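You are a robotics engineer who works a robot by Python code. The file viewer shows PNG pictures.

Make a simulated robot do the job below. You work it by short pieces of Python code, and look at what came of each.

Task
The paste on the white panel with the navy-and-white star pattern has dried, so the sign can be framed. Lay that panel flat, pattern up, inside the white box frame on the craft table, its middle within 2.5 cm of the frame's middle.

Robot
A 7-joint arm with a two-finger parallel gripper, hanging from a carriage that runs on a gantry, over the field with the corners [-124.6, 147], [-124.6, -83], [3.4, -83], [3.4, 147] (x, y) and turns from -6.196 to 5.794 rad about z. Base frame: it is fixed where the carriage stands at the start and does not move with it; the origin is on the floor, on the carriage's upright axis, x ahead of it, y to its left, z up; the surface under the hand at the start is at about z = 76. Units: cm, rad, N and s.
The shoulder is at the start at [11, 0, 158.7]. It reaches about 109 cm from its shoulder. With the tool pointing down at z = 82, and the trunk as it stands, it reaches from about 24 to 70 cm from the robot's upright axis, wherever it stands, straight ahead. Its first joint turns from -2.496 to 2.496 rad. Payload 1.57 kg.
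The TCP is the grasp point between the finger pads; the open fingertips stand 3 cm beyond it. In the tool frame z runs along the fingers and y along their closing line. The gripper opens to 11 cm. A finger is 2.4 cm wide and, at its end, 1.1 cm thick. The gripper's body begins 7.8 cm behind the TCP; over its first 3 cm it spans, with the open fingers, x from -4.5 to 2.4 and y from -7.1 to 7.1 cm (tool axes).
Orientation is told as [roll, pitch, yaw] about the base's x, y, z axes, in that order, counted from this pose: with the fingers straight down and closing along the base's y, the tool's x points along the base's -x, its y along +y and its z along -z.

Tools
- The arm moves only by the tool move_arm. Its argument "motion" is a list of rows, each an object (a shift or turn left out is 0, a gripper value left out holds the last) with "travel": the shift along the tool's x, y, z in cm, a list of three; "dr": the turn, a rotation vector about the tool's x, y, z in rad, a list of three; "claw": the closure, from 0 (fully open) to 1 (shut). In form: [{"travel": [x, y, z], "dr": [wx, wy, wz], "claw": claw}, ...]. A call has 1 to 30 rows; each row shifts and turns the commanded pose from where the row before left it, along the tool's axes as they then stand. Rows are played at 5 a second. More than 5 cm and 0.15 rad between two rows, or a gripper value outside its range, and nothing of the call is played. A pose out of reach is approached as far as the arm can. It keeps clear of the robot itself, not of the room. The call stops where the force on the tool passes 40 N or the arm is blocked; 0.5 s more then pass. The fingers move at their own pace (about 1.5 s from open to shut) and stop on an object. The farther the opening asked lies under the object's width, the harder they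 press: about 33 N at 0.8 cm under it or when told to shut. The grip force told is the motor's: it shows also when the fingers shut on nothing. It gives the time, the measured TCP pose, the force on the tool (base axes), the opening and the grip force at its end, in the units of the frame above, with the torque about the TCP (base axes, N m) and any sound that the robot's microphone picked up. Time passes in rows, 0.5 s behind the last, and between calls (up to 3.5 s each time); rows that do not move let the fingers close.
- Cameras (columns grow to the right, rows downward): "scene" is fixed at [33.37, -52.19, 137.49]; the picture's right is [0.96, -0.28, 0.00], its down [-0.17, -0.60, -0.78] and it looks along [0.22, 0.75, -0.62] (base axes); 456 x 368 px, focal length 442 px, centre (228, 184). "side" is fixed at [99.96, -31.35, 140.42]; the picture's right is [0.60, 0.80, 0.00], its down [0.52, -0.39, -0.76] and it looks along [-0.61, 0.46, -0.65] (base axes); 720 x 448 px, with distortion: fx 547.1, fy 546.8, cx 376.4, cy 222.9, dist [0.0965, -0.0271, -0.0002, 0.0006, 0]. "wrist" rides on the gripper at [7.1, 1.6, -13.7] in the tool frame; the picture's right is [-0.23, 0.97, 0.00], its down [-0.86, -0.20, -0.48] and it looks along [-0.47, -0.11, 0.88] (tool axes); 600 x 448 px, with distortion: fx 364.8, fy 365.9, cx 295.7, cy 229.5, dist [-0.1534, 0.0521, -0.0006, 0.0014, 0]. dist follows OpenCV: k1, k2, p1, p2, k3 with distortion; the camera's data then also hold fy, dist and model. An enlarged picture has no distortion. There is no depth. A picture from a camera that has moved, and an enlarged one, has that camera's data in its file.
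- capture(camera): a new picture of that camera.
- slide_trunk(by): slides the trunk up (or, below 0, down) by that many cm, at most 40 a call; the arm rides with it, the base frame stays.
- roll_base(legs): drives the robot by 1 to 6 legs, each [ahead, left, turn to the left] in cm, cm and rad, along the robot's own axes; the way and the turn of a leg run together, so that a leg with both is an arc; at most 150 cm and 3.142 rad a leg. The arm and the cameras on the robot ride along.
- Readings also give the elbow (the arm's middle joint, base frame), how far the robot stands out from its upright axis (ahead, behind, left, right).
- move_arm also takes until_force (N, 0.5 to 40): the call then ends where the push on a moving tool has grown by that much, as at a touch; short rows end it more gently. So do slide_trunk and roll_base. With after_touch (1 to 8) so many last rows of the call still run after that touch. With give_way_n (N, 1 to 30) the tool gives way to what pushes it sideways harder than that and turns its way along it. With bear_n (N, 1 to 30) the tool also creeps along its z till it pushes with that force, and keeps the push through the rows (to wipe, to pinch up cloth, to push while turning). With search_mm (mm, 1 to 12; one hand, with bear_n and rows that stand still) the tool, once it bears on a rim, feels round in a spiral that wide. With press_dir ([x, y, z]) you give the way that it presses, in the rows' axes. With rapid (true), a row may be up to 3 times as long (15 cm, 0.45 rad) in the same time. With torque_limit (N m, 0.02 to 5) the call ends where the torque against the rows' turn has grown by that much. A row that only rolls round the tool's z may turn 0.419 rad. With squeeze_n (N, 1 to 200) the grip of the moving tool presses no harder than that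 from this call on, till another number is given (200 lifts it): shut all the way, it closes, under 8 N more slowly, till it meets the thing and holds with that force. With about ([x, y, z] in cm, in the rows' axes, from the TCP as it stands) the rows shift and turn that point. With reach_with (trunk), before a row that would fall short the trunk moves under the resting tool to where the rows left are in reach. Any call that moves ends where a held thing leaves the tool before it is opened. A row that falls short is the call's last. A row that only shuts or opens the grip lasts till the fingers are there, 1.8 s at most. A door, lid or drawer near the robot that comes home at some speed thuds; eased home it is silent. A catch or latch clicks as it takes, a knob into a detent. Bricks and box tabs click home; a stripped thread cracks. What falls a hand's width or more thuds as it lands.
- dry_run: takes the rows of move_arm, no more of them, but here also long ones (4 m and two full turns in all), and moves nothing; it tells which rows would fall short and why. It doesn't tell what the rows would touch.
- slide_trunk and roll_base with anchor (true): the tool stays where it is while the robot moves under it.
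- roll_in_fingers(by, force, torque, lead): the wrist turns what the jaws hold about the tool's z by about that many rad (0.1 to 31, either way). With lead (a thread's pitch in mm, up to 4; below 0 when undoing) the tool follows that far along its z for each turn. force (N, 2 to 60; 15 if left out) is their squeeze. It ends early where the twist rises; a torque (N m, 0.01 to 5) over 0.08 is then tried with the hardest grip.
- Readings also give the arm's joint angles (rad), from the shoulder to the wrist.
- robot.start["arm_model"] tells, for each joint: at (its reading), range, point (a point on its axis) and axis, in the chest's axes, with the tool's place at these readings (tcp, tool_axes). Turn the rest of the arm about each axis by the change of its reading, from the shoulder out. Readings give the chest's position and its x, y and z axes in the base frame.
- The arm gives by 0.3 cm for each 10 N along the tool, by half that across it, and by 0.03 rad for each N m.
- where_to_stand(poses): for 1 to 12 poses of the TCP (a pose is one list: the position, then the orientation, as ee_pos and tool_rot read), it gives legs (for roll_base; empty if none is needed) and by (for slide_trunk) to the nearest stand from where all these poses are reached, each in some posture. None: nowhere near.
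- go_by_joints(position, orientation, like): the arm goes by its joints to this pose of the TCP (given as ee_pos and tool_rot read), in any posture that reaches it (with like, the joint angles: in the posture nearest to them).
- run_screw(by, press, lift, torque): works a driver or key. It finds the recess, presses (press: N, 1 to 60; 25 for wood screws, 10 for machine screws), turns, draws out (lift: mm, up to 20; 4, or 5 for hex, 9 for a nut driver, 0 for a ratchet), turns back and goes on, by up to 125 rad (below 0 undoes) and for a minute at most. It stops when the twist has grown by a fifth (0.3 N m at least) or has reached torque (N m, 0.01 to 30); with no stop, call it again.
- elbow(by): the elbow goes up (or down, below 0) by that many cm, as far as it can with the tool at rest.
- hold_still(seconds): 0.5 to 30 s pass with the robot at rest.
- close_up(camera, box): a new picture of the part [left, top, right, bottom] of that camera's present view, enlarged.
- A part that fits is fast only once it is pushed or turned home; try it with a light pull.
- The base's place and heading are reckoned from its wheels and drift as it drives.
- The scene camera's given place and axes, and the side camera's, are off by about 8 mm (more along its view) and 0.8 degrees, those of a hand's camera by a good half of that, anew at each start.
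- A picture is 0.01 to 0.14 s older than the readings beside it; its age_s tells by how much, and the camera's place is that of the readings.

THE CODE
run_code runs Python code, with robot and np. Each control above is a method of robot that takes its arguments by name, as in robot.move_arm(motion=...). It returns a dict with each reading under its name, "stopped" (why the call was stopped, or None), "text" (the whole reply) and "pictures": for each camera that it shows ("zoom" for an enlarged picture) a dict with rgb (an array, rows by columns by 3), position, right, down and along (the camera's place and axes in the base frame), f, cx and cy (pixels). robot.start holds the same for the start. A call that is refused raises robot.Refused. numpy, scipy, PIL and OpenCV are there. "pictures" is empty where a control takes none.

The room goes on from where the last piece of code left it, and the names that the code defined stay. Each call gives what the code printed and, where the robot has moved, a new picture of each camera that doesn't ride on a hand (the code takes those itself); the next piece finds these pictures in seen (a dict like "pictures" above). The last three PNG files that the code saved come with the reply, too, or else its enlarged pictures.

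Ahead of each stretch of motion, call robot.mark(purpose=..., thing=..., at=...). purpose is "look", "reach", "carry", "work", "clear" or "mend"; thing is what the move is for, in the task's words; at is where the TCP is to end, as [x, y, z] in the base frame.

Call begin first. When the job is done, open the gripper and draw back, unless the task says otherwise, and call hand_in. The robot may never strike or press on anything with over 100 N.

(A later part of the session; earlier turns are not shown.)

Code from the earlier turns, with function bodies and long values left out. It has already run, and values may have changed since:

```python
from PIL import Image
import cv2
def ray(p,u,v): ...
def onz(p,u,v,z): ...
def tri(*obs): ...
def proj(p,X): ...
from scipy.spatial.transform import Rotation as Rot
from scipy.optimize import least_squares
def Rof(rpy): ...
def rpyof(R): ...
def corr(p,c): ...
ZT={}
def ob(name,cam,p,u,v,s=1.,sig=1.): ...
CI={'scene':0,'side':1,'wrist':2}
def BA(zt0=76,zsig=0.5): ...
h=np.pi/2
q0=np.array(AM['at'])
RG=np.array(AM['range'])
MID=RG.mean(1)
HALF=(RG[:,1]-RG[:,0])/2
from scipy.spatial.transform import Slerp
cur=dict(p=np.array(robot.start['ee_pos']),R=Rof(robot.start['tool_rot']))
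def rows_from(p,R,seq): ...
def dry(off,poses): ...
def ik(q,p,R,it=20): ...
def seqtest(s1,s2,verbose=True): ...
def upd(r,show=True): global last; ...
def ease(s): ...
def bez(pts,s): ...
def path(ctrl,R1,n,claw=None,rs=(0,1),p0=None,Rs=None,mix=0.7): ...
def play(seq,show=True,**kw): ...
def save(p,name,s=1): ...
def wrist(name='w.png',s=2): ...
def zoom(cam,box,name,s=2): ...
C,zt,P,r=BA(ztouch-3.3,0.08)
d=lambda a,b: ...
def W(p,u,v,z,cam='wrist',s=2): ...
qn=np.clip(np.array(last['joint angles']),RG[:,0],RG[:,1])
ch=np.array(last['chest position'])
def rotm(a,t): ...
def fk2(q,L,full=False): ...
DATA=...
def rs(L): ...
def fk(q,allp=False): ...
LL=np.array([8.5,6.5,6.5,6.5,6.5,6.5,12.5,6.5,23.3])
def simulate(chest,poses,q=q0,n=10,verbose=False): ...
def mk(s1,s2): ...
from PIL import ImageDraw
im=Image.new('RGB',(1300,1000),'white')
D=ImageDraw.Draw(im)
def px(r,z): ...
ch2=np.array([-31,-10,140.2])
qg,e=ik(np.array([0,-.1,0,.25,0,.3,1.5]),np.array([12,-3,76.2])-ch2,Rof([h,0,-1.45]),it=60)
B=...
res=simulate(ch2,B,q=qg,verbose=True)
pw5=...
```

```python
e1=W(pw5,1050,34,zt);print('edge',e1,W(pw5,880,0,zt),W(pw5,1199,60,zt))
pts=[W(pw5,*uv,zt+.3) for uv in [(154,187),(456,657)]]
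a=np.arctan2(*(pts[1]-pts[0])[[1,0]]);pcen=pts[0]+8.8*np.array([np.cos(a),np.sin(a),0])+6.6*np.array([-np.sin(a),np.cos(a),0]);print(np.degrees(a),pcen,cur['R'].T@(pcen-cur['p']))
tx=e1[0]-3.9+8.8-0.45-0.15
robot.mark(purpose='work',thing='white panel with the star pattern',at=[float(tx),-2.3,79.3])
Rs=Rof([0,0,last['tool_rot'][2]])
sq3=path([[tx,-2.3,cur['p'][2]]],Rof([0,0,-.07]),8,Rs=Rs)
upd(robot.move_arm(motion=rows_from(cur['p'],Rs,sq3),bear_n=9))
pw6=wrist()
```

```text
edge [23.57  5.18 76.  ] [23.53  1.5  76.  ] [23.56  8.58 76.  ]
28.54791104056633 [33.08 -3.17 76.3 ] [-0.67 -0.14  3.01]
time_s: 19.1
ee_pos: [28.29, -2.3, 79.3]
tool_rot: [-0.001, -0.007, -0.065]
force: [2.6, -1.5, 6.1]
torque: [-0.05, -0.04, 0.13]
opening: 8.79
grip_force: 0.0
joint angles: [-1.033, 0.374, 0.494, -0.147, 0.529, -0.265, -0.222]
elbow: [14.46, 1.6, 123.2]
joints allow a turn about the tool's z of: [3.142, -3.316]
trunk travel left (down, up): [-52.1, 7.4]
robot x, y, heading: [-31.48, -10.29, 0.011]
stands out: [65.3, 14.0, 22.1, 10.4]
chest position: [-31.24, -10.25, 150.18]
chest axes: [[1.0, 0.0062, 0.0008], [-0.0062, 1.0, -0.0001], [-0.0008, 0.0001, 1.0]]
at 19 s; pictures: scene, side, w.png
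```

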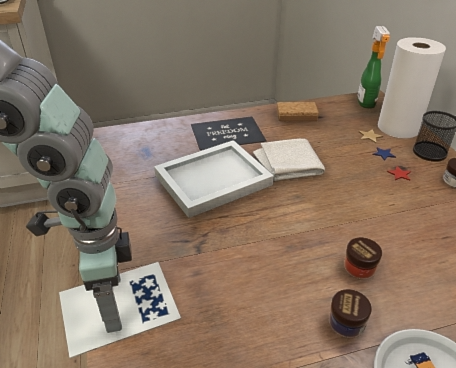

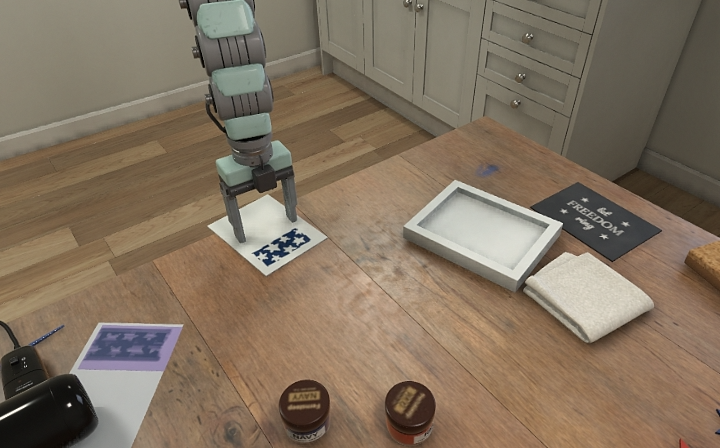

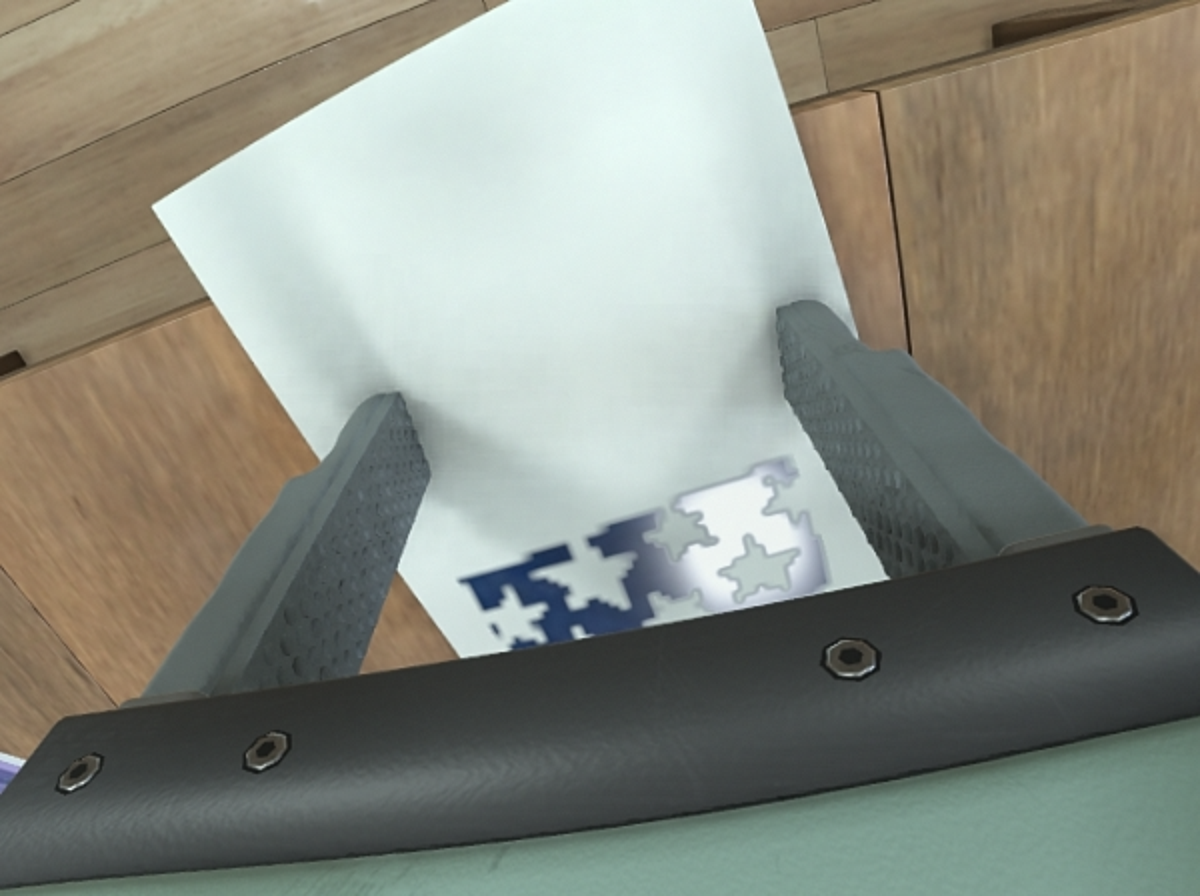

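```python
print('edge',W(pw6,877,93,zt),W(pw6,210,300,zt),W(pw6,0,378,zt),W(pw6,790,106,zt))
pts=[W(pw6,*uv,zt+.3) for uv in [(151,207),(461,657),(511,0),(752,0),(860,340)]]
a=np.arctan2(*(pts[1]-pts[0])[[1,0]]);print(np.degrees([a,np.arctan2(*(pts[2]-pts[0])[[1,0]])-h,np.arctan2(*(pts[4]-pts[3])[[1,0]])]))
u_=np.array([np.cos(a),np.sin(a),0]);v_=np.array([-np.sin(a),np.cos(a),0])
mid=pts[0]+6.6*v_;print('mid of near edge',mid,pts[0])
print('dark things',[W(pw6,*uv,z) for uv in [(995,25),(18,352)] for z in (0,45,70)])
qn=np.array(last['joint angles']);ch=np.array(last['chest position'])
ppre=mid-5.5*u_;ppre[2]=76.2
for dz in [-8,-12,-16]:
    L=[list(cur['p']+[-.5,0,4])+last['tool_rot'],list(ppre-[0,0,dz])+[h,0,a-h]]+[list(np.array(b[:3])-[0,0,dz])+b[3:] for b in B]
    print(dz,simulate(ch,L,q=qn,n=14,verbose=True));print(dry(np.zeros(3),L)['text'][:140])
zq1=zoom('scene',[45,250,195,368],'a.png');zq2=zoom('side',[190,180,345,285],'b.png')
```

```text
edge [23.55  5.22 76.  ] [ 23.35 -10.25  76.  ] [ 23.25 -16.91  76.  ] [23.33  3.4  76.  ]
[7.17 7.29 7.38]
mid of near edge [20.16 -3.77 76.3 ] [ 20.99 -10.32  76.3 ]
dark things [array([29.12, 46.59,  0.  ]), array([25.42, 23.64, 45.  ]), array([23.36, 10.88, 70.  ]), array([ 28.83, -89.43,   0.  ]), array([ 25.27, -45.91,  45.  ]), array([ 23.3 , -21.74,  70.  ])]
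[27.79 -2.3  83.3 ] [-0.47  0.57  0.95 -0.74  0.15 -0.39 -0.09] 0.0
[14.71 -4.46 84.2 ] [ 0.99  0.02 -0.03 -0.9   0.25 -0.51 -0.64] 0.299
[18.5 -3.  84.2] [ 0.82 -0.01 -0.12 -0.88  0.42 -0.57 -0.7 ] 0.0
[22  0 92] [ 1.   -0.04 -0.06 -1.    0.3  -0.4  -0.72] 0.15
[32 14 96] [ 1.   -0.26 -0.   -1.    0.46 -0.25 -0.93] 0.181
[43 24 92] [ 0.74 -0.51 -0.51 -0.59  0.62 -0.19 -0.85] 0.152
[42 24 90] [ 0.73 -0.97 -0.7  -0.07  0.45  0.03 -0.83] 0.0
[40 23 94] [ 0.64 -0.9  -0.94 -0.23  0.18  0.29 -0.55] 0.0
[41 23 90] [ 0.77 -0.82 -0.65 -0.43  0.13  0.4  -0.48] 0.0
-8 (np.float64(0.299), np.float64(1.0))
every row is in reach
[27.79 -2.3  83.3 ] [-0.47  0.57  0.95 -0.74  0.15 -0.39 -0.09] 0.0
[14.71 -4.46 88.2 ] [ 1.    0.06 -0.03 -1.    0.25 -0.48 -0.67] 0.355
[18.5 -3.  88.2] [ 1.    0.02 -0.06 -1.    0.28 -0.44 -0.68] 0.035
[22  0 96] [ 1.   -0.05 -0.06 -1.    0.29 -0.42 -0.71] 0.243
[ 32  14 100] [ 1.   -0.28  0.02 -1.    0.45 -0.27 -0.93] 0.271
[43 24 96] [ 0.63 -0.39 -0.73 -0.65  0.85 -0.23 -0.96] 0.238
[42 24 94] [ 0.67 -1.   -0.88 -0.07  0.3   0.06 -0.71] 0.0
[40 23 98] [ 0.63 -1.   -1.   -0.2   0.13  0.29 -0.55] 0.021
[41 23 94] [ 0.71 -0.83 -0.81 -0.42  0.16  0.43 -0.49] 0.013
-12 (np.float64(0.355), np.float64(1.0))
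every row is in reach
[27.79 -2.3  83.3 ] [-0.47  0.57  0.95 -0.74  0.15 -0.39 -0.09] 0.0
[14.71 -4.46 92.2 ] [ 1.    0.06 -0.04 -1.    0.24 -0.5  -0.66] 0.41
[18.5 -3.  92.2] [ 1.    0.02 -0.07 -1.    0.27 -0.47 -0.68] 0.13
[ 22   0 100] [ 1.   -0.06 -0.06 -1.    0.28 -0.45 -0.71] 0.334
[ 32  14 104] [ 1.   -0.3   0.04 -1.    0.43 -0.29 -0.93] 0.358
[ 43  24 100] [ 0.56 -0.25 -0.89 -0.7   1.   -0.28 -1.  ] 0.321
[42 24 98] [ 0.62 -1.   -1.   -0.11  0.2   0.12 -0.62] 0.062
[ 40  23 102] [ 0.64 -1.   -1.   -0.28  0.1   0.38 -0.53] 0.073
[41 23 98] [ 0.67 -0.89 -0.92 -0.37  0.15  0.45 -0.52] 0.065
-16 (np.float64(0.41), np.float64(1.0))
every row is in reach
at 19 s; pictures: scene, side, a.png, b.png
```

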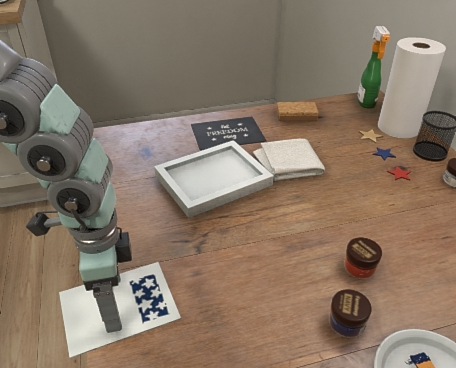

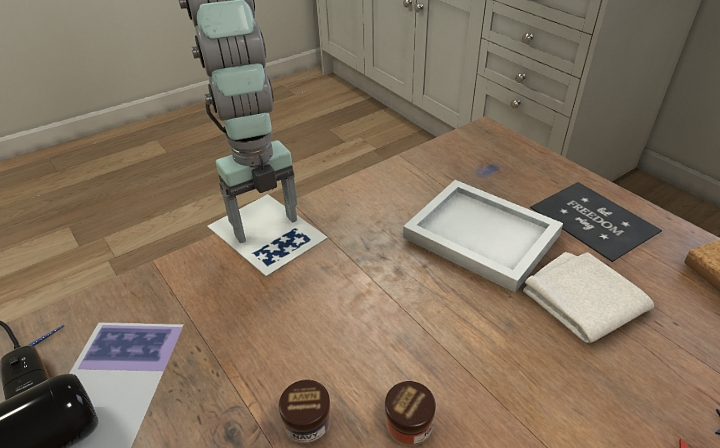

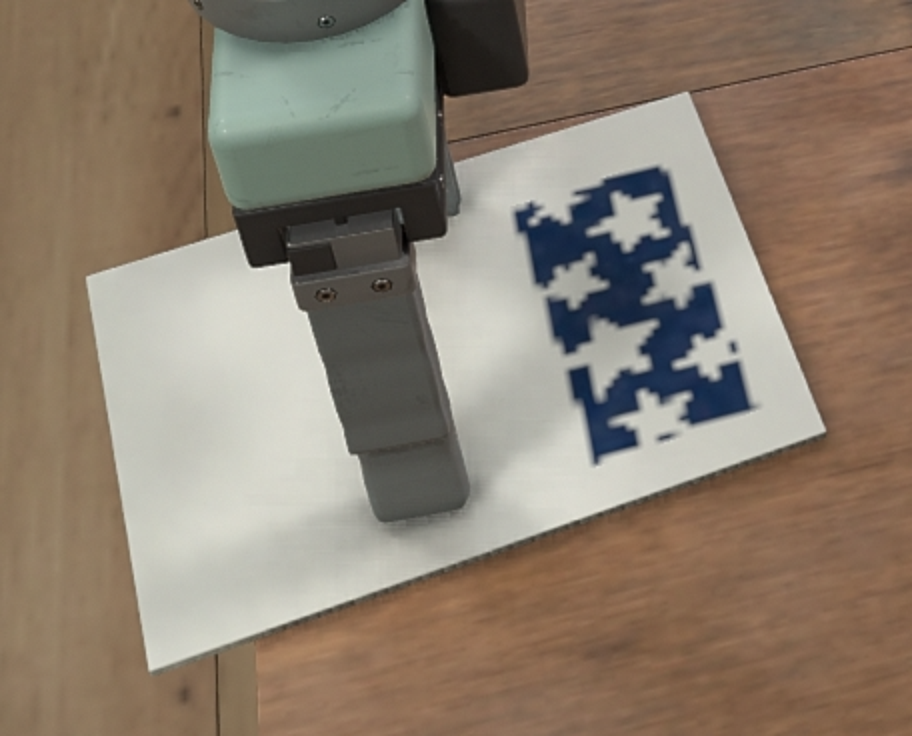

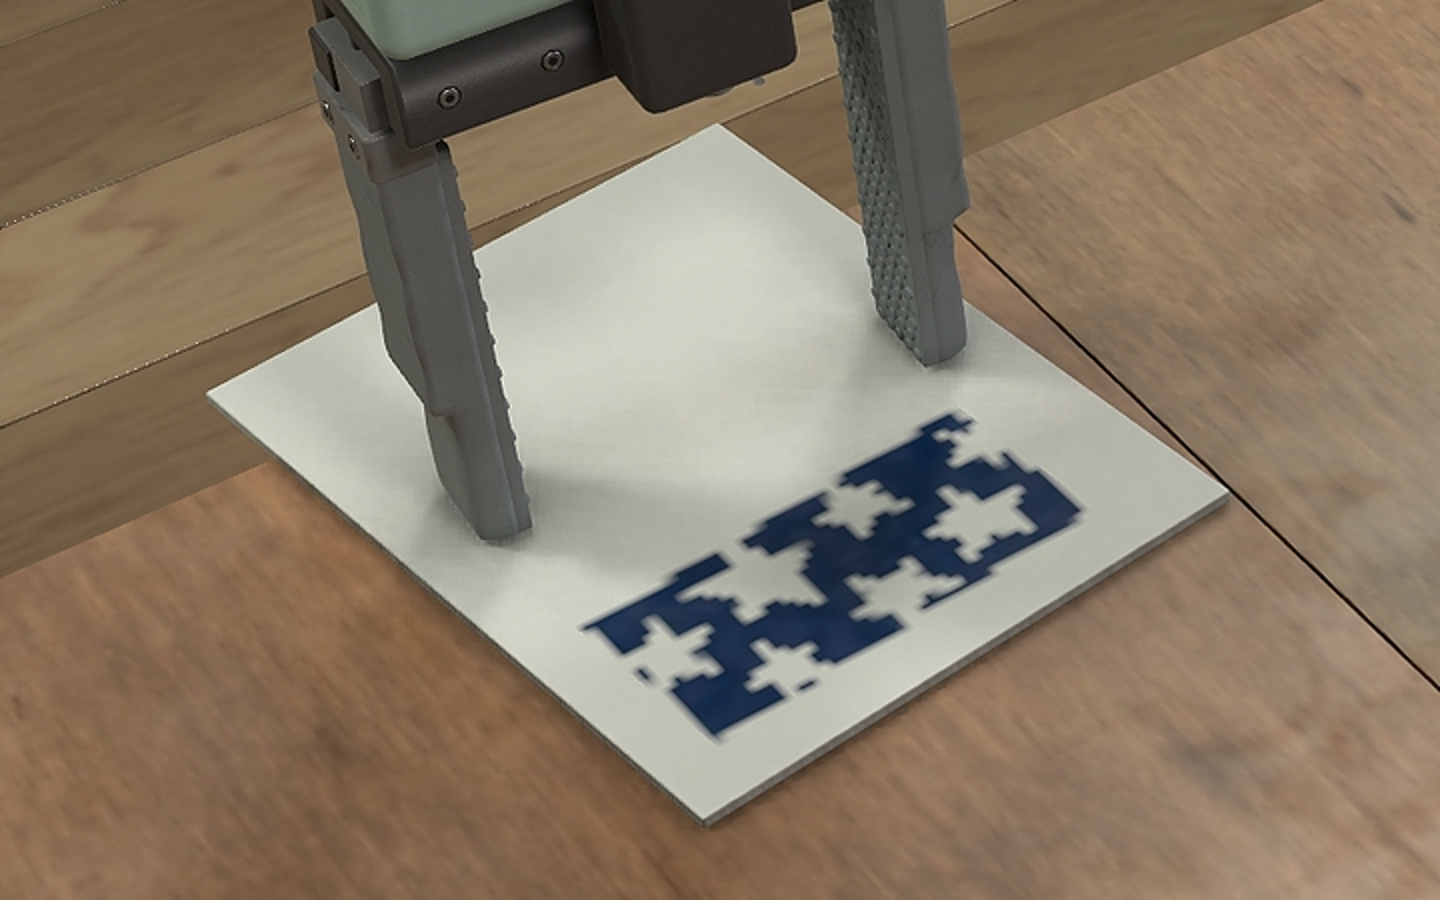

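```python
for n,(a_,b_) in dict(qA=((717,123),(86,277)),qB=((207,393),(149,669)),qC=((706,819),(826,430)),qD=((1228,491),(688,92))).items():
    ob(n,'side',zq2,*a_,2,1);ob(n,'scene',zq1,*b_,2,1);ZT[n]=.3
    print(n,W(zq2,*a_,zt+.3,'side'),W(zq1,*b_,zt+.3,'scene'))
HP=np.array([[x,y,3] for x in(-1.2,1.2) for y in(-3,3)]+[[x,y,-7.8] for x in(-4.5,2.4) for y in(-7.1,7.1)]+[[9,1.6,-12]])
for lift in [[-1,0,4],[-3,0,6]]:
  ql=qn.copy()
  for s in np.linspace(0,1,5): ql,e=ik(ql,cur['p']+s*np.array(lift)-ch,cur['R'])
  for dz in [-10,-13]:
    qt,e2=ik(qg,ppre-[0,0,dz]-ch,Rof([h,0,a-h]),it=60);print(lift,dz,ql,round(e,3),qt,round(e2,3))
    for s in np.linspace(0,1,7):
        p,R=fk(ql+(qt-ql)*s);p=p+ch;print('  ',p,round((p+HP@R.T)[:,2].min(),1))
```

```text
qA [19.49  2.88 76.3 ] [19.42  2.76 76.3 ]
qB [ 21.14 -10.17  76.3 ] [ 21.07 -10.22  76.3 ]
qC [38.68 -7.92 76.3 ] [38.62 -7.99 76.3 ]
qD [36.99  5.08 76.3 ] [36.94  5.02 76.3 ]
[-1, 0, 4] -10 [-1.19  0.41  0.62 -0.17  0.44 -0.27 -0.27] 0.0 [-0.11 -0.14 -0.02  0.28 -0.04  0.28  1.56] 0.0
   [27.29 -2.3  83.3 ] 80.3
   [ 39.03 -15.49  82.75] 79.0
   [ 43.86 -19.84  80.41] 76.9
   [ 41.07 -17.5   75.53] 72.4
   [ 32.54 -11.63  72.68] 68.8
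   [22.75 -5.91 76.22] 71.4
   [14.71 -4.46 86.2 ] 79.1
[-1, 0, 4] -13 [-1.19  0.41  0.62 -0.17  0.44 -0.27 -0.27] 0.0 [-0.13 -0.17 -0.02  0.34 -0.02  0.24  1.55] 0.0
   [27.29 -2.3  83.3 ] 80.3
   [ 39.58 -15.19  83.1 ] 79.3
   [ 44.45 -18.69  80.78] 77.2
   [ 41.19 -15.55  75.85] 72.8
   [32.18 -9.36 73.5 ] 69.6
   [22.41 -4.24 78.11] 73.3
   [14.71 -4.46 89.2 ] 82.1
[-3, 0, 6] -10 [-0.99  0.54  0.63 -0.28 -0.09 -0.16 -0.12] 0.0 [-0.11 -0.14 -0.02  0.28 -0.04  0.28  1.56] 0.0
   [25.29 -2.3  85.3 ] 82.3
   [ 39.47 -20.05  85.82] 82.0
   [ 46.98 -25.3   85.42] 81.9
   [ 45.95 -21.17  80.34] 77.5
   [ 36.96 -12.96  75.54] 71.9
   [25.01 -5.79 77.25] 72.1
   [14.71 -4.46 86.2 ] 79.1
[-3, 0, 6] -13 [-0.99  0.54  0.63 -0.28 -0.09 -0.16 -0.12] 0.0 [-0.13 -0.17 -0.02  0.34 -0.02  0.24  1.55] 0.0
   [25.29 -2.3  85.3 ] 82.3
   [ 40.07 -20.39  86.26] 82.4
   [ 47.87 -24.99  86.13] 82.6
   [ 46.55 -19.88  80.96] 78.2
   [ 36.94 -11.13  76.44] 72.8
   [24.76 -4.32 79.12] 74.0
   [14.71 -4.46 89.2 ] 82.1
at 19 s; pictures: none, as the robot has not moved
```

```python
def selfmotion(q,p,R,vals):
    out=[]
    for v in vals:
        def f(x):
            qq=np.insert(x,3,v);pc,Rc=fk(qq);return np.r_[(p-pc)/30,Rot.from_matrix(R@Rc.T).as_rotvec()]
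        s=least_squares(f,np.delete(q,3));q=np.insert(s.x,3,v);out.append((q.copy(),np.linalg.norm(s.fun),fk2(q,LL,True)[4][9]+ch))
    return out
for lf in [0,3]:
    for q_,e,el in selfmotion(qn,cur['p']+[0,0,lf]-ch,cur['R'],np.arange(-.15,.4,.1)): print(lf,q_,round(e,3),el)
dz=-11
Rg=Rof([h,0,a-h]);pup=ppre-[0,0,dz]
sqA=path([cur['p']+[0,0,7],[22,-3.3,87.5],pup],Rg,24,claw=None,rs=(0.08,1))
rows=rows_from(cur['p'],cur['R'],sqA)
print(max(np.linalg.norm(r['dr']) for r in rows),robot.dry_run(motion=rows)['text'])
HP2=HP.copy();HP2[:4,1]*=5.5/3
print([round(float((p+HP2@R.T)[:,2].min()),1) for p,R,_ in sqA])
for ex in [[pup+[0,0,18]],[pup+[0,0,45]],[pup+[45,0,12]]]:
    print(robot.dry_run(motion=rows_from(cur['p'],cur['R'],sqA+[(x,Rg) for x in ex]))['text'][:150])
```

```text
0 [-1.02  0.38  0.49 -0.15  0.51 -0.26 -0.22] 0.0 [ 14.85   1.59 123.32]
0 [-1.3   0.24  0.56 -0.05  0.87 -0.36 -0.06] 0.0 [ 10.41   0.04 119.14]
0 [-1.33  0.12  0.57  0.05  1.1  -0.42  0.19] 0.0 [  8.9   -4.58 116.79]
0 [-1.08  0.11  0.51  0.15  0.96 -0.45  0.34] 0.0 [  8.78  -7.71 115.31]
0 [-0.66  0.13  0.33  0.25  0.6  -0.5   0.39] 0.0 [  8.09  -8.96 112.54]
0 [-0.16  0.11  0.    0.35 -0.   -0.57  0.23] 0.07 [  4.24  -6.21 109.51]
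3 [-1.16  0.39  0.58 -0.15  0.5  -0.28 -0.24] 0.0 [ 13.91   2.15 125.43]
3 [-1.92 -0.03  0.65 -0.05  1.72 -0.44  0.18] 0.0 [  8.33  -4.53 118.7 ]
3 [-1.96 -0.18  0.64  0.05  2.07 -0.41  0.49] 0.0 [ 10.7  -10.01 120.29]
3 [-1.22  0.07  0.59  0.15  1.17 -0.46  0.39] 0.0 [  8.82  -8.81 117.65]
3 [-0.83  0.11  0.46  0.25  0.85 -0.51  0.46] 0.0 [  8.49 -10.31 115.19]
3 [-0.16  0.13  0.    0.35 -0.   -0.59  0.23] 0.015 [  5.97  -5.92 110.8 ]
0.12114820948453899 every row is in reach
[76.6, 77.1, 77.5, 77.9, 78.3, 78.6, 79.0, 79.3, 79.5, 79.7, 79.9, 80.1, 80.2, 80.4, 80.5, 80.6, 80.8, 80.9, 81.1, 81.2, 80.8, 80.5, 80.3, 80.1]
every row is in reach
would fall short: row 25 (row 25: joint 4 at its end (1 is at the shoulder); short by 19.7 cm and 0.0 rad; no clear posture reaches the last pose from
would fall short: row 25 (row 25: the arm can't take that pose from this posture; short by 1.7 cm and 0.0 rad; the last pose is in reach with the trun
at 19 s; pictures: scene, side
```

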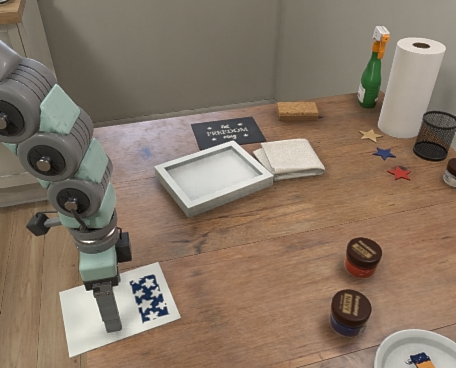

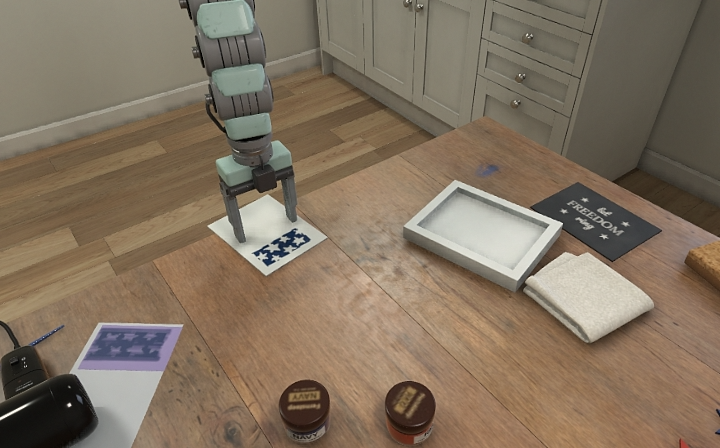

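```python
pgr=mid-1.0*u_;pgr[2]=76.15
robot.mark(purpose='reach',thing='overhanging end of the white panel',at=[float(x) for x in pgr])
upd(robot.elbow(by=-9))
qn=np.array(last['joint angles'])
sqA=path([cur['p']+[0,0,8],[22,-3.3,87.5],pup],Rg,21,claw=None,rs=(0.06,1))
sqA=[(p,R,(0.68 if i>=3 else None)) for i,(p,R,_) in enumerate(sqA)]
rows=rows_from(cur['p'],cur['R'],sqA)
dr=robot.dry_run(motion=rows)['text'];sm=simulate(ch,[list(p)+list(rpyof(R)) for p,R,_ in sqA],q=qn,n=1);print(dr,sm,max(np.linalg.norm(r['dr']) for r in rows))
if 'every row' in dr and sm[0]<0.02:
    play(sqA)
    pw7=wrist()
```

```text
time_s: 21.9
ee_pos: [27.94, -2.11, 79.14]
tool_rot: [0.0, -0.004, -0.064]
force: [-0.4, -0.9, 10.7]
torque: [0.04, 0.04, 0.31]
opening: 8.8
grip_force: 0.1
joint angles: [-0.902, 0.117, 0.449, 0.201, 0.836, -0.468, 0.389]
elbow: [8.51, -8.59, 114.35]
trunk travel left (down, up): [-52.1, 7.4]
robot x, y, heading: [-31.48, -10.29, 0.011]
stands out: [65.5, 14.0, 13.7, 10.7]
chest position: [-31.25, -10.25, 150.19]
chest axes: [[1.0, 0.0063, 0.0007], [-0.0063, 1.0, -0.0002], [-0.0007, 0.0002, 1.0]]
every row is in reach (np.float64(0.0), np.float64(0.81)) 0.1356280666500518
time_s: 26.6
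ee_pos: [14.61, -4.53, 87.16]
tool_rot: [1.57, 0.001, -1.451]
force: [-0.6, 0.3, 0.3]
torque: [-0.02, -0.03, -0.01]
opening: 3.52
grip_force: 0.0
joint angles: [-0.483, -0.148, 0.007, 0.302, 0.503, 0.291, 1.246]
elbow: [-27.54, -14.28, 101.35]
joints allow a turn about the tool's z of: [2.094, -5.061]
trunk travel left (down, up): [-52.1, 7.4]
robot x, y, heading: [-31.47, -10.29, 0.011]
stands out: [49.1, 14.0, 13.1, 13.1]
chest position: [-31.28, -10.25, 150.19]
chest axes: [[1.0, 0.0062, 0.0001], [-0.0062, 1.0, -0.0001], [-0.0001, 0.0001, 1.0]]
at 27 s; pictures: scene, side, w.png
```

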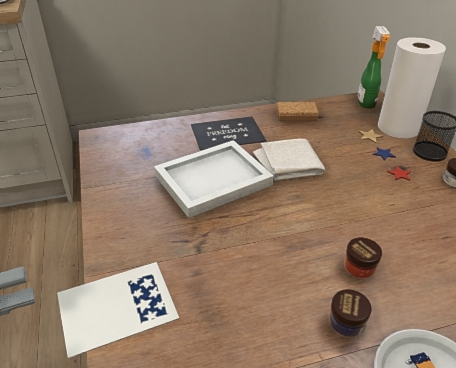

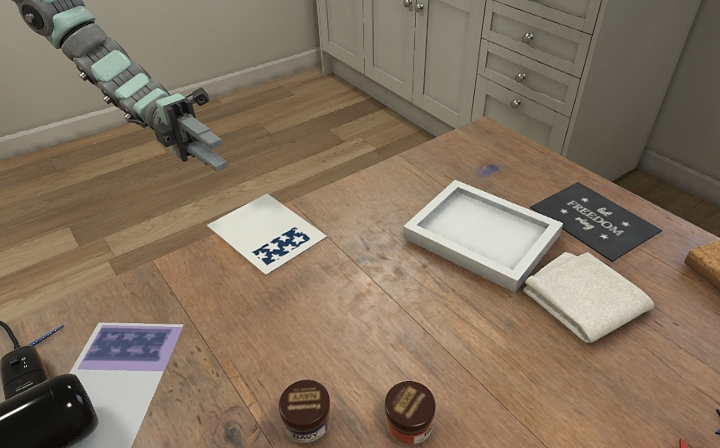

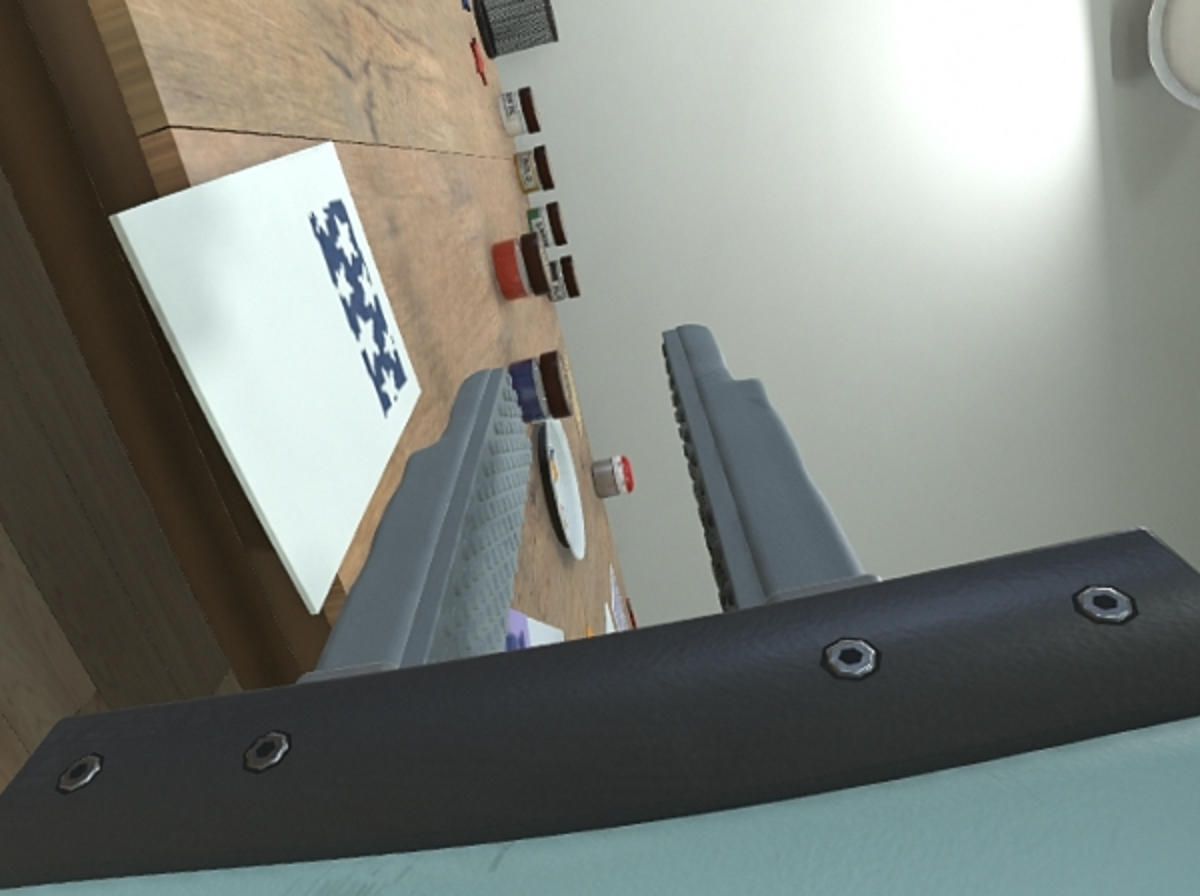

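```python
from scipy.ndimage import map_coordinates,gaussian_filter
def edge_fit(p,A_,B_,half=5,rng=(.08,.92),sign=1,n=40):
    # subpixel line between pixel A_ and B_; bright side is to the left of A->B if sign=1
    g=gaussian_filter(p['rgb'].astype(float)[:,:,1:].mean(2),0.7)
    A_=np.array(A_,float);B_=np.array(B_,float);t=(B_-A_)/np.linalg.norm(B_-A_);nn=np.array([t[1],-t[0]])
    ds=np.arange(-half,half+.01,.1);out=[]
    for s in np.linspace(*rng,n):
        c=A_+(B_-A_)*s;xy=c[None]+ds[:,None]*nn
        v=np.gradient(map_coordinates(g,[xy[:,1],xy[:,0]],order=3,mode='nearest'))*sign
        out.append(xy[np.argmax(v)])
    out=np.array(out,np.float32);vx,vy,x0,y0=cv2.fitLine(out,cv2.DIST_HUBER,0.5,.01,.01).ravel()
    return np.cross([x0,y0,1],[x0+vx*100,y0+vy*100,1])
def quad(p,cam,X,half=6):
    q=corr(p,C[CI[cam]]);uv=[proj(q,x) for x in X];c=np.mean(uv,0)
    for hh in (half,2.5):
        Ls=[]
        for i in range(4):
            A_,B_=uv[i],uv[(i+1)%4];t=B_-A_;sg=np.sign(np.array([t[1],-t[0]])@(c-A_))
            Ls.append(edge_fit(p,A_,B_,hh,sign=sg))
        uv=[(lambda x:x[:2]/x[2])(np.cross(Ls[i-1],Ls[i])) for i in range(4)]
    return uv
zr1=zoom('scene',[45,250,195,368],'a.png');zr2=zoom('side',[190,180,345,285],'b.png')
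X=np.array([[19.45,2.82,76.3],[21.1,-10.2,76.3],[38.65,-7.95,76.3],[36.97,5.05,76.3]])+[-.3,.1,0]
u1=quad(zr1,'scene',X,9);u2=quad(zr2,'side',X,9)
wuv=[(115,214),(318,613),(421,390),(332,141)]
for i in range(4):
    print(W(zr1,*u1[i],zt+.3,'scene',1),W(zr2,*u2[i],zt+.3,'side',1),W(pw7,*wuv[i],zt+.3),np.array(u1[i])*2+.5,np.array(u2[i])*2+.5)
```

```text
[19.11  2.82 76.3 ] [19.14  2.91 76.3 ] [19.    2.88 76.3 ] [ 74.3  277.87] [710.66 115.21]
[ 20.81 -10.27  76.3 ] [ 20.84 -10.18  76.3 ] [ 20.8  -10.23  76.3 ] [137.88 673.27] [200.69 385.84]
[38.36 -7.94 76.3 ] [38.38 -7.89 76.3 ] [38.24 -7.77 76.3 ] [816.06 430.93] [699.87 809.34]
[36.63  5.17 76.3 ] [36.68  5.2  76.3 ] [36.47  5.17 76.3 ] [677.16  90.48] [1224.35  480.76]
at 27 s; pictures: a.png, b.png
```

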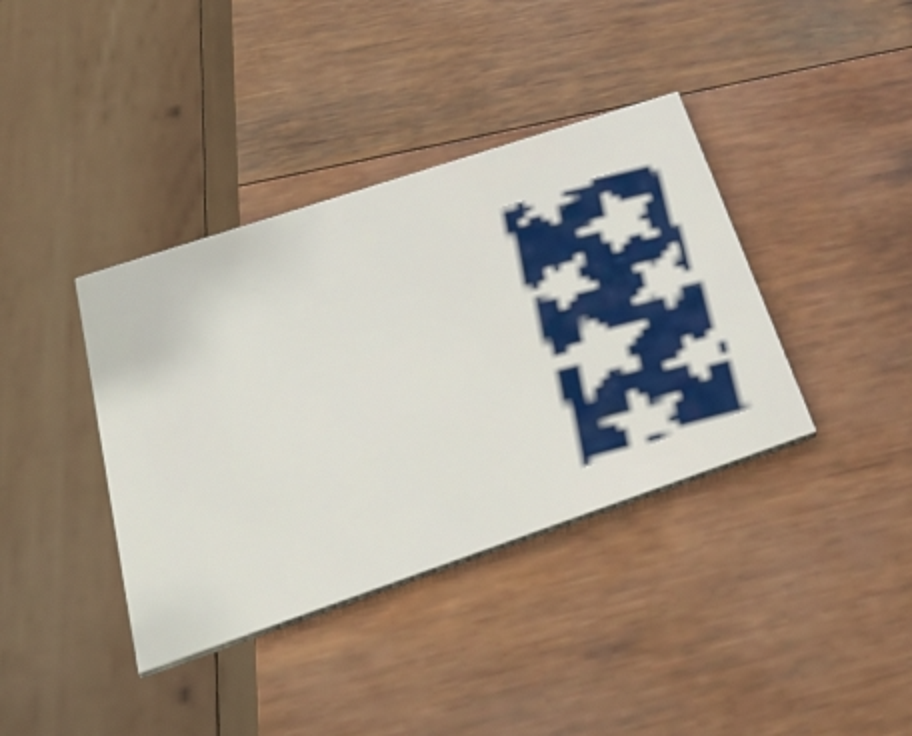

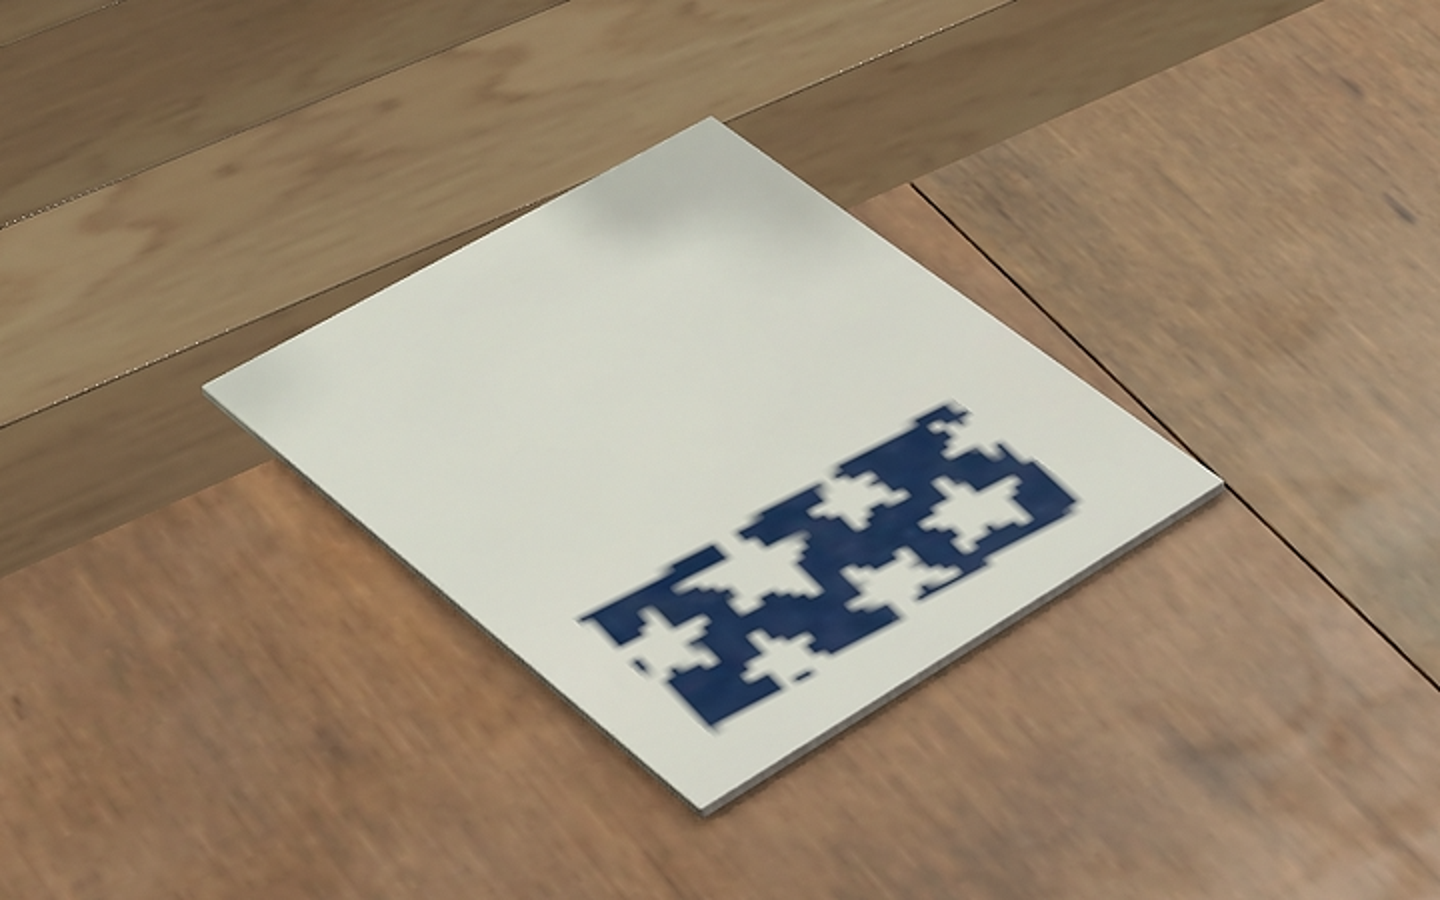

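```python
a=np.radians(7.55);u_=np.array([np.cos(a),np.sin(a),0]);mid=np.array([19.93,-3.68,76.17])
pgr=mid-1.0*u_;Rg=Rof([h,0,a-h])
robot.mark(purpose='reach',thing='overhanging end of the white panel',at=[float(x) for x in pgr])
upd(robot.slide_trunk(by=-11),False);print(last['ee_pos'],last['stopped'])
if not last['stopped'] and abs(cur['p'][2]-76.17)<.7:
    play(path([pgr],Rg,6,claw=0.8))
    pw8=wrist();zoom('scene',[10,260,150,368],'a.png')
```

```text
[14.53, -4.58, 76.25] None
time_s: 30.1
ee_pos: [19.03, -3.86, 76.0]
tool_rot: [1.569, 0.001, -1.444]
force: [-0.7, 0.5, -0.1]
torque: [-0.02, 0.0, -0.02]
opening: 2.22
grip_force: 0.0
joint angles: [-0.445, -0.113, 0.028, 0.284, 0.478, 0.272, 1.285]
elbow: [-23.83, -13.18, 89.77]
joints allow a turn about the tool's z of: [1.92, -5.061]
trunk travel left (down, up): [-41.1, 18.4]
robot x, y, heading: [-31.48, -10.29, 0.011]
stands out: [53.6, 14.0, 13.7, 11.9]
chest position: [-31.41, -10.28, 139.41]
chest axes: [[1.0, 0.0062, 0.0], [-0.0062, 1.0, 0.0], [0.0, 0.0, 1.0]]
at 30 s; pictures: scene, side, w.png, a.png
```

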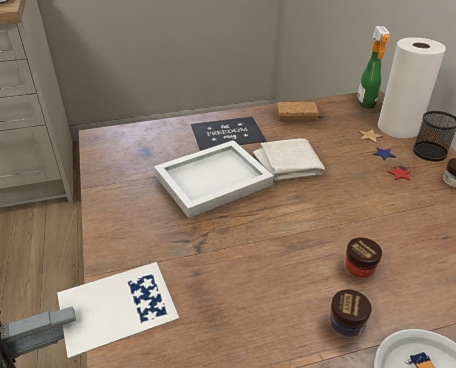

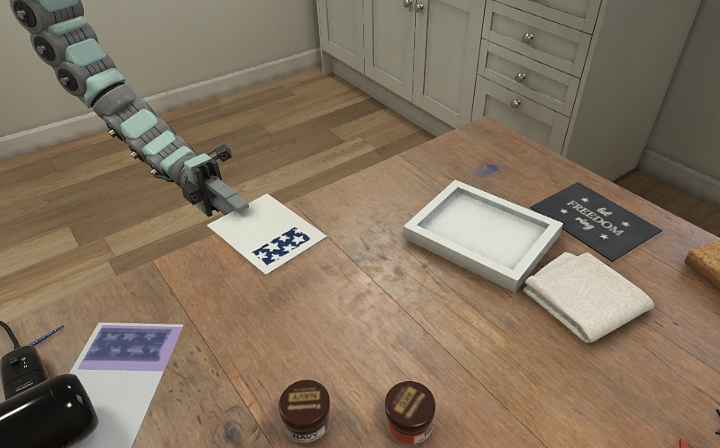

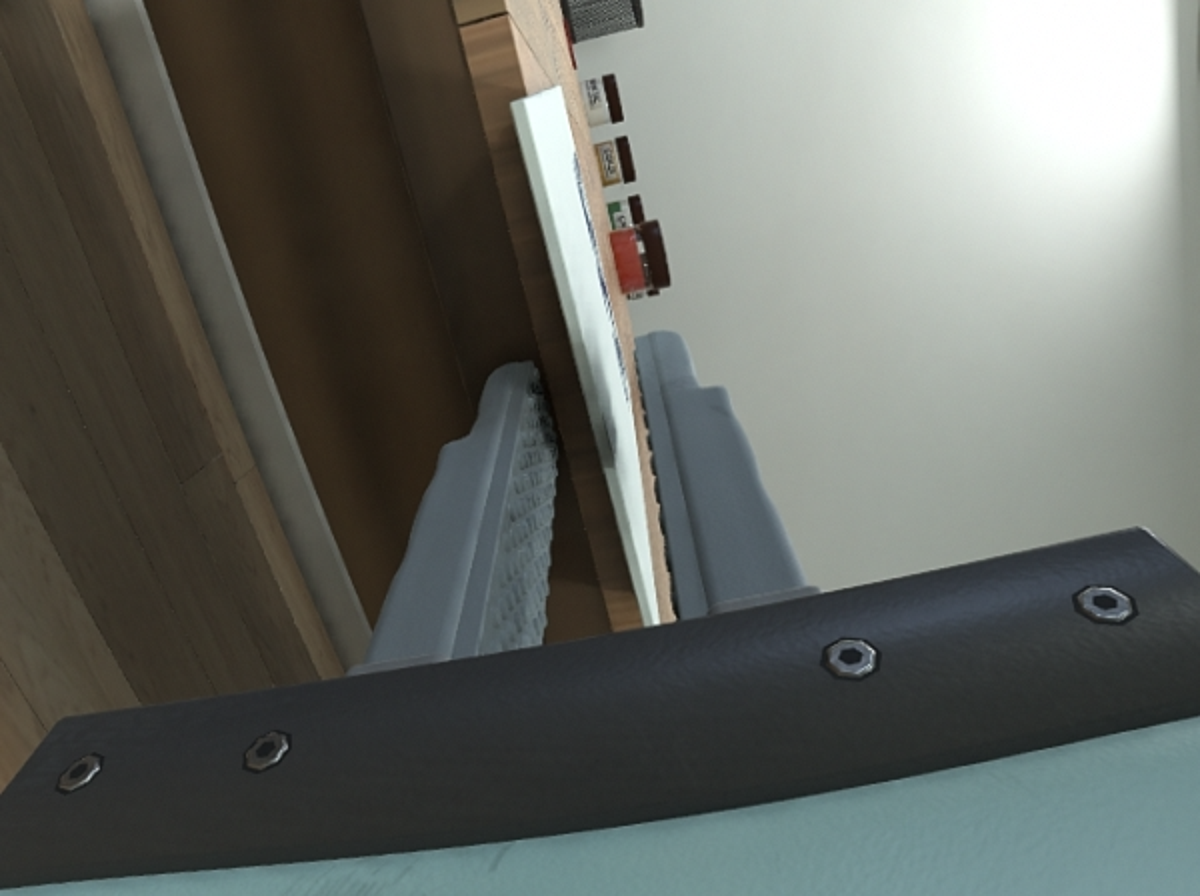

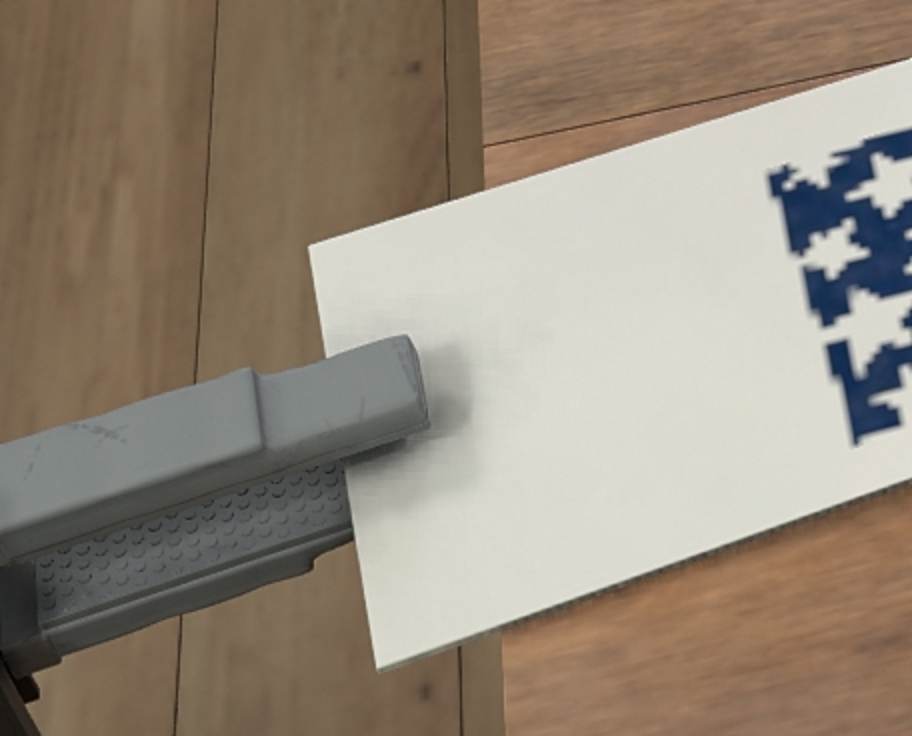

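```python
upd(robot.move_arm(motion=[{'travel':[0,.22,0],'claw':1},{'claw':1},{'claw':1},{'claw':1}]))
pw9=wrist()
PX=np.array([[19.09,2.87,76.3],[20.82,-10.22,76.3],[38.33,-7.9,76.3],[36.61,5.18,76.3]])
PL=(PX-cur['p'])@cur['R'];PL[:,1]=.15;print(PL)
Fc=np.mean([P[k] for k in ['iA','iB','iC','iD']],0);af=np.radians(15.25)
U=np.array([np.cos(af),np.sin(af),0]);V=np.array([-np.sin(af),np.cos(af),0]);Z=np.array([0,0,1.]);FR=np.array([U,V,Z]).T
th=np.radians(13);Rp=Rof([h-th,0,af-h])
ph=Fc+8.1*U+1.7*Z-Rp@PL[2:].mean(0);print(Fc,ph)
sqC=path([cur['p']+[0,0,13],ph+[-9,-7,5],ph],Rp,22,rs=(.2,1))
print(robot.dry_run(motion=rows_from(cur['p'],cur['R'],sqC))['text'])
for p,R,_ in sqC[::3]: print(p,'panel low',round((p+PL@R.T)[:,2].min(),1),'body',(p+R@np.array([0,-7.1,-7.8])))
qn=np.array(last['joint angles']);ch=np.array(last['chest position'])
print(simulate(ch,[list(p)+list(rpyof(R)) for p,R,_ in sqC[3::6]]+[[43.8,24.1,82,h-th,0,af-h],[45,24.4,82.3,h-.8,0,af-h],[41,23.4,87,h-.85,0,af-h]],q=qn,n=5,verbose=True))
```

```text
time_s: 30.9
ee_pos: [19.14, -3.79, 76.24]
tool_rot: [1.57, -0.001, -1.44]
force: [-0.3, 0.0, -0.7]
mean force: [-0.09, 0.04, 0.23]
torque: [0.03, 0.07, 0.03]
opening: 0.18
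grip_force: 33.6
joint angles: [-0.443, -0.117, 0.03, 0.29, 0.48, 0.267, 1.283]
elbow: [-23.53, -13.55, 89.66]
joints allow a turn about the tool's z of: [2.094, -5.061]
trunk travel left (down, up): [-41.1, 18.4]
robot x, y, heading: [-31.48, -10.29, 0.011]
stands out: [53.6, 14.0, 13.6, 12.0]
chest position: [-31.41, -10.28, 139.41]
chest axes: [[1.0, 0.0062, 0.0], [-0.0062, 1.0, 0.0], [0.0, 0.0, 1.0]]
[[ 6.61  0.15  0.82]
 [-6.59  0.15  0.83]
 [-6.58  0.15 18.49]
 [ 6.61  0.15 18.49]]
[53.11 26.64 78.71] [43.52 24.   84.42]
every row is in reach
[19.15 -3.77 76.92] panel low 77.1 body [11.42 -4.8  69.83]
[19.72 -3.01 80.24] panel low 80.4 body [11.98 -4.04 73.15]
[21.93 -0.11 83.98] panel low 83.7 body [14.08 -1.25 77.03]
[26.18  5.3  86.59] panel low 85.6 body [18.09  3.91 79.98]
[31.74 12.01 87.46] panel low 85.5 body [23.38 10.32 81.26]
[37.22 18.1  86.81] panel low 84.0 body [28.61 16.09 81.06]
[41.35 22.17 85.47] panel low 81.9 body [32.57 19.9  80.09]
[43.52 24.   84.42] panel low 80.4 body [34.65 21.58 79.26]
[19.72 -3.01 80.24] [-0.16 -0.47  0.03  0.37  0.17  0.31  0.4 ] 0.0
[26.18  5.3  86.59] [-0.13 -0.41 -0.19  0.51  0.16  0.1   0.3 ] 0.0
[37.22 18.1  86.81] [-0.05 -0.17 -0.47  0.26  0.12  0.06  0.22] 0.0
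[43.52 24.   84.42] [-0.    0.06 -0.5  -0.08  0.15  0.18  0.2 ] 0.0
[43.8 24.1 82. ] [-0.05  0.13 -0.39 -0.17  0.16  0.23  0.26] 0.0
[45.  24.4 82.3] [ 0.04  0.6  -0.67 -0.67  0.59  0.23  0.02] 0.0
[41.  23.4 87. ] [ 0.11  0.79 -1.   -0.81  0.68  0.22  0.06] 0.0
(np.float64(0.0), np.float64(1.0))
at 31 s; pictures: scene, side, w.png
```

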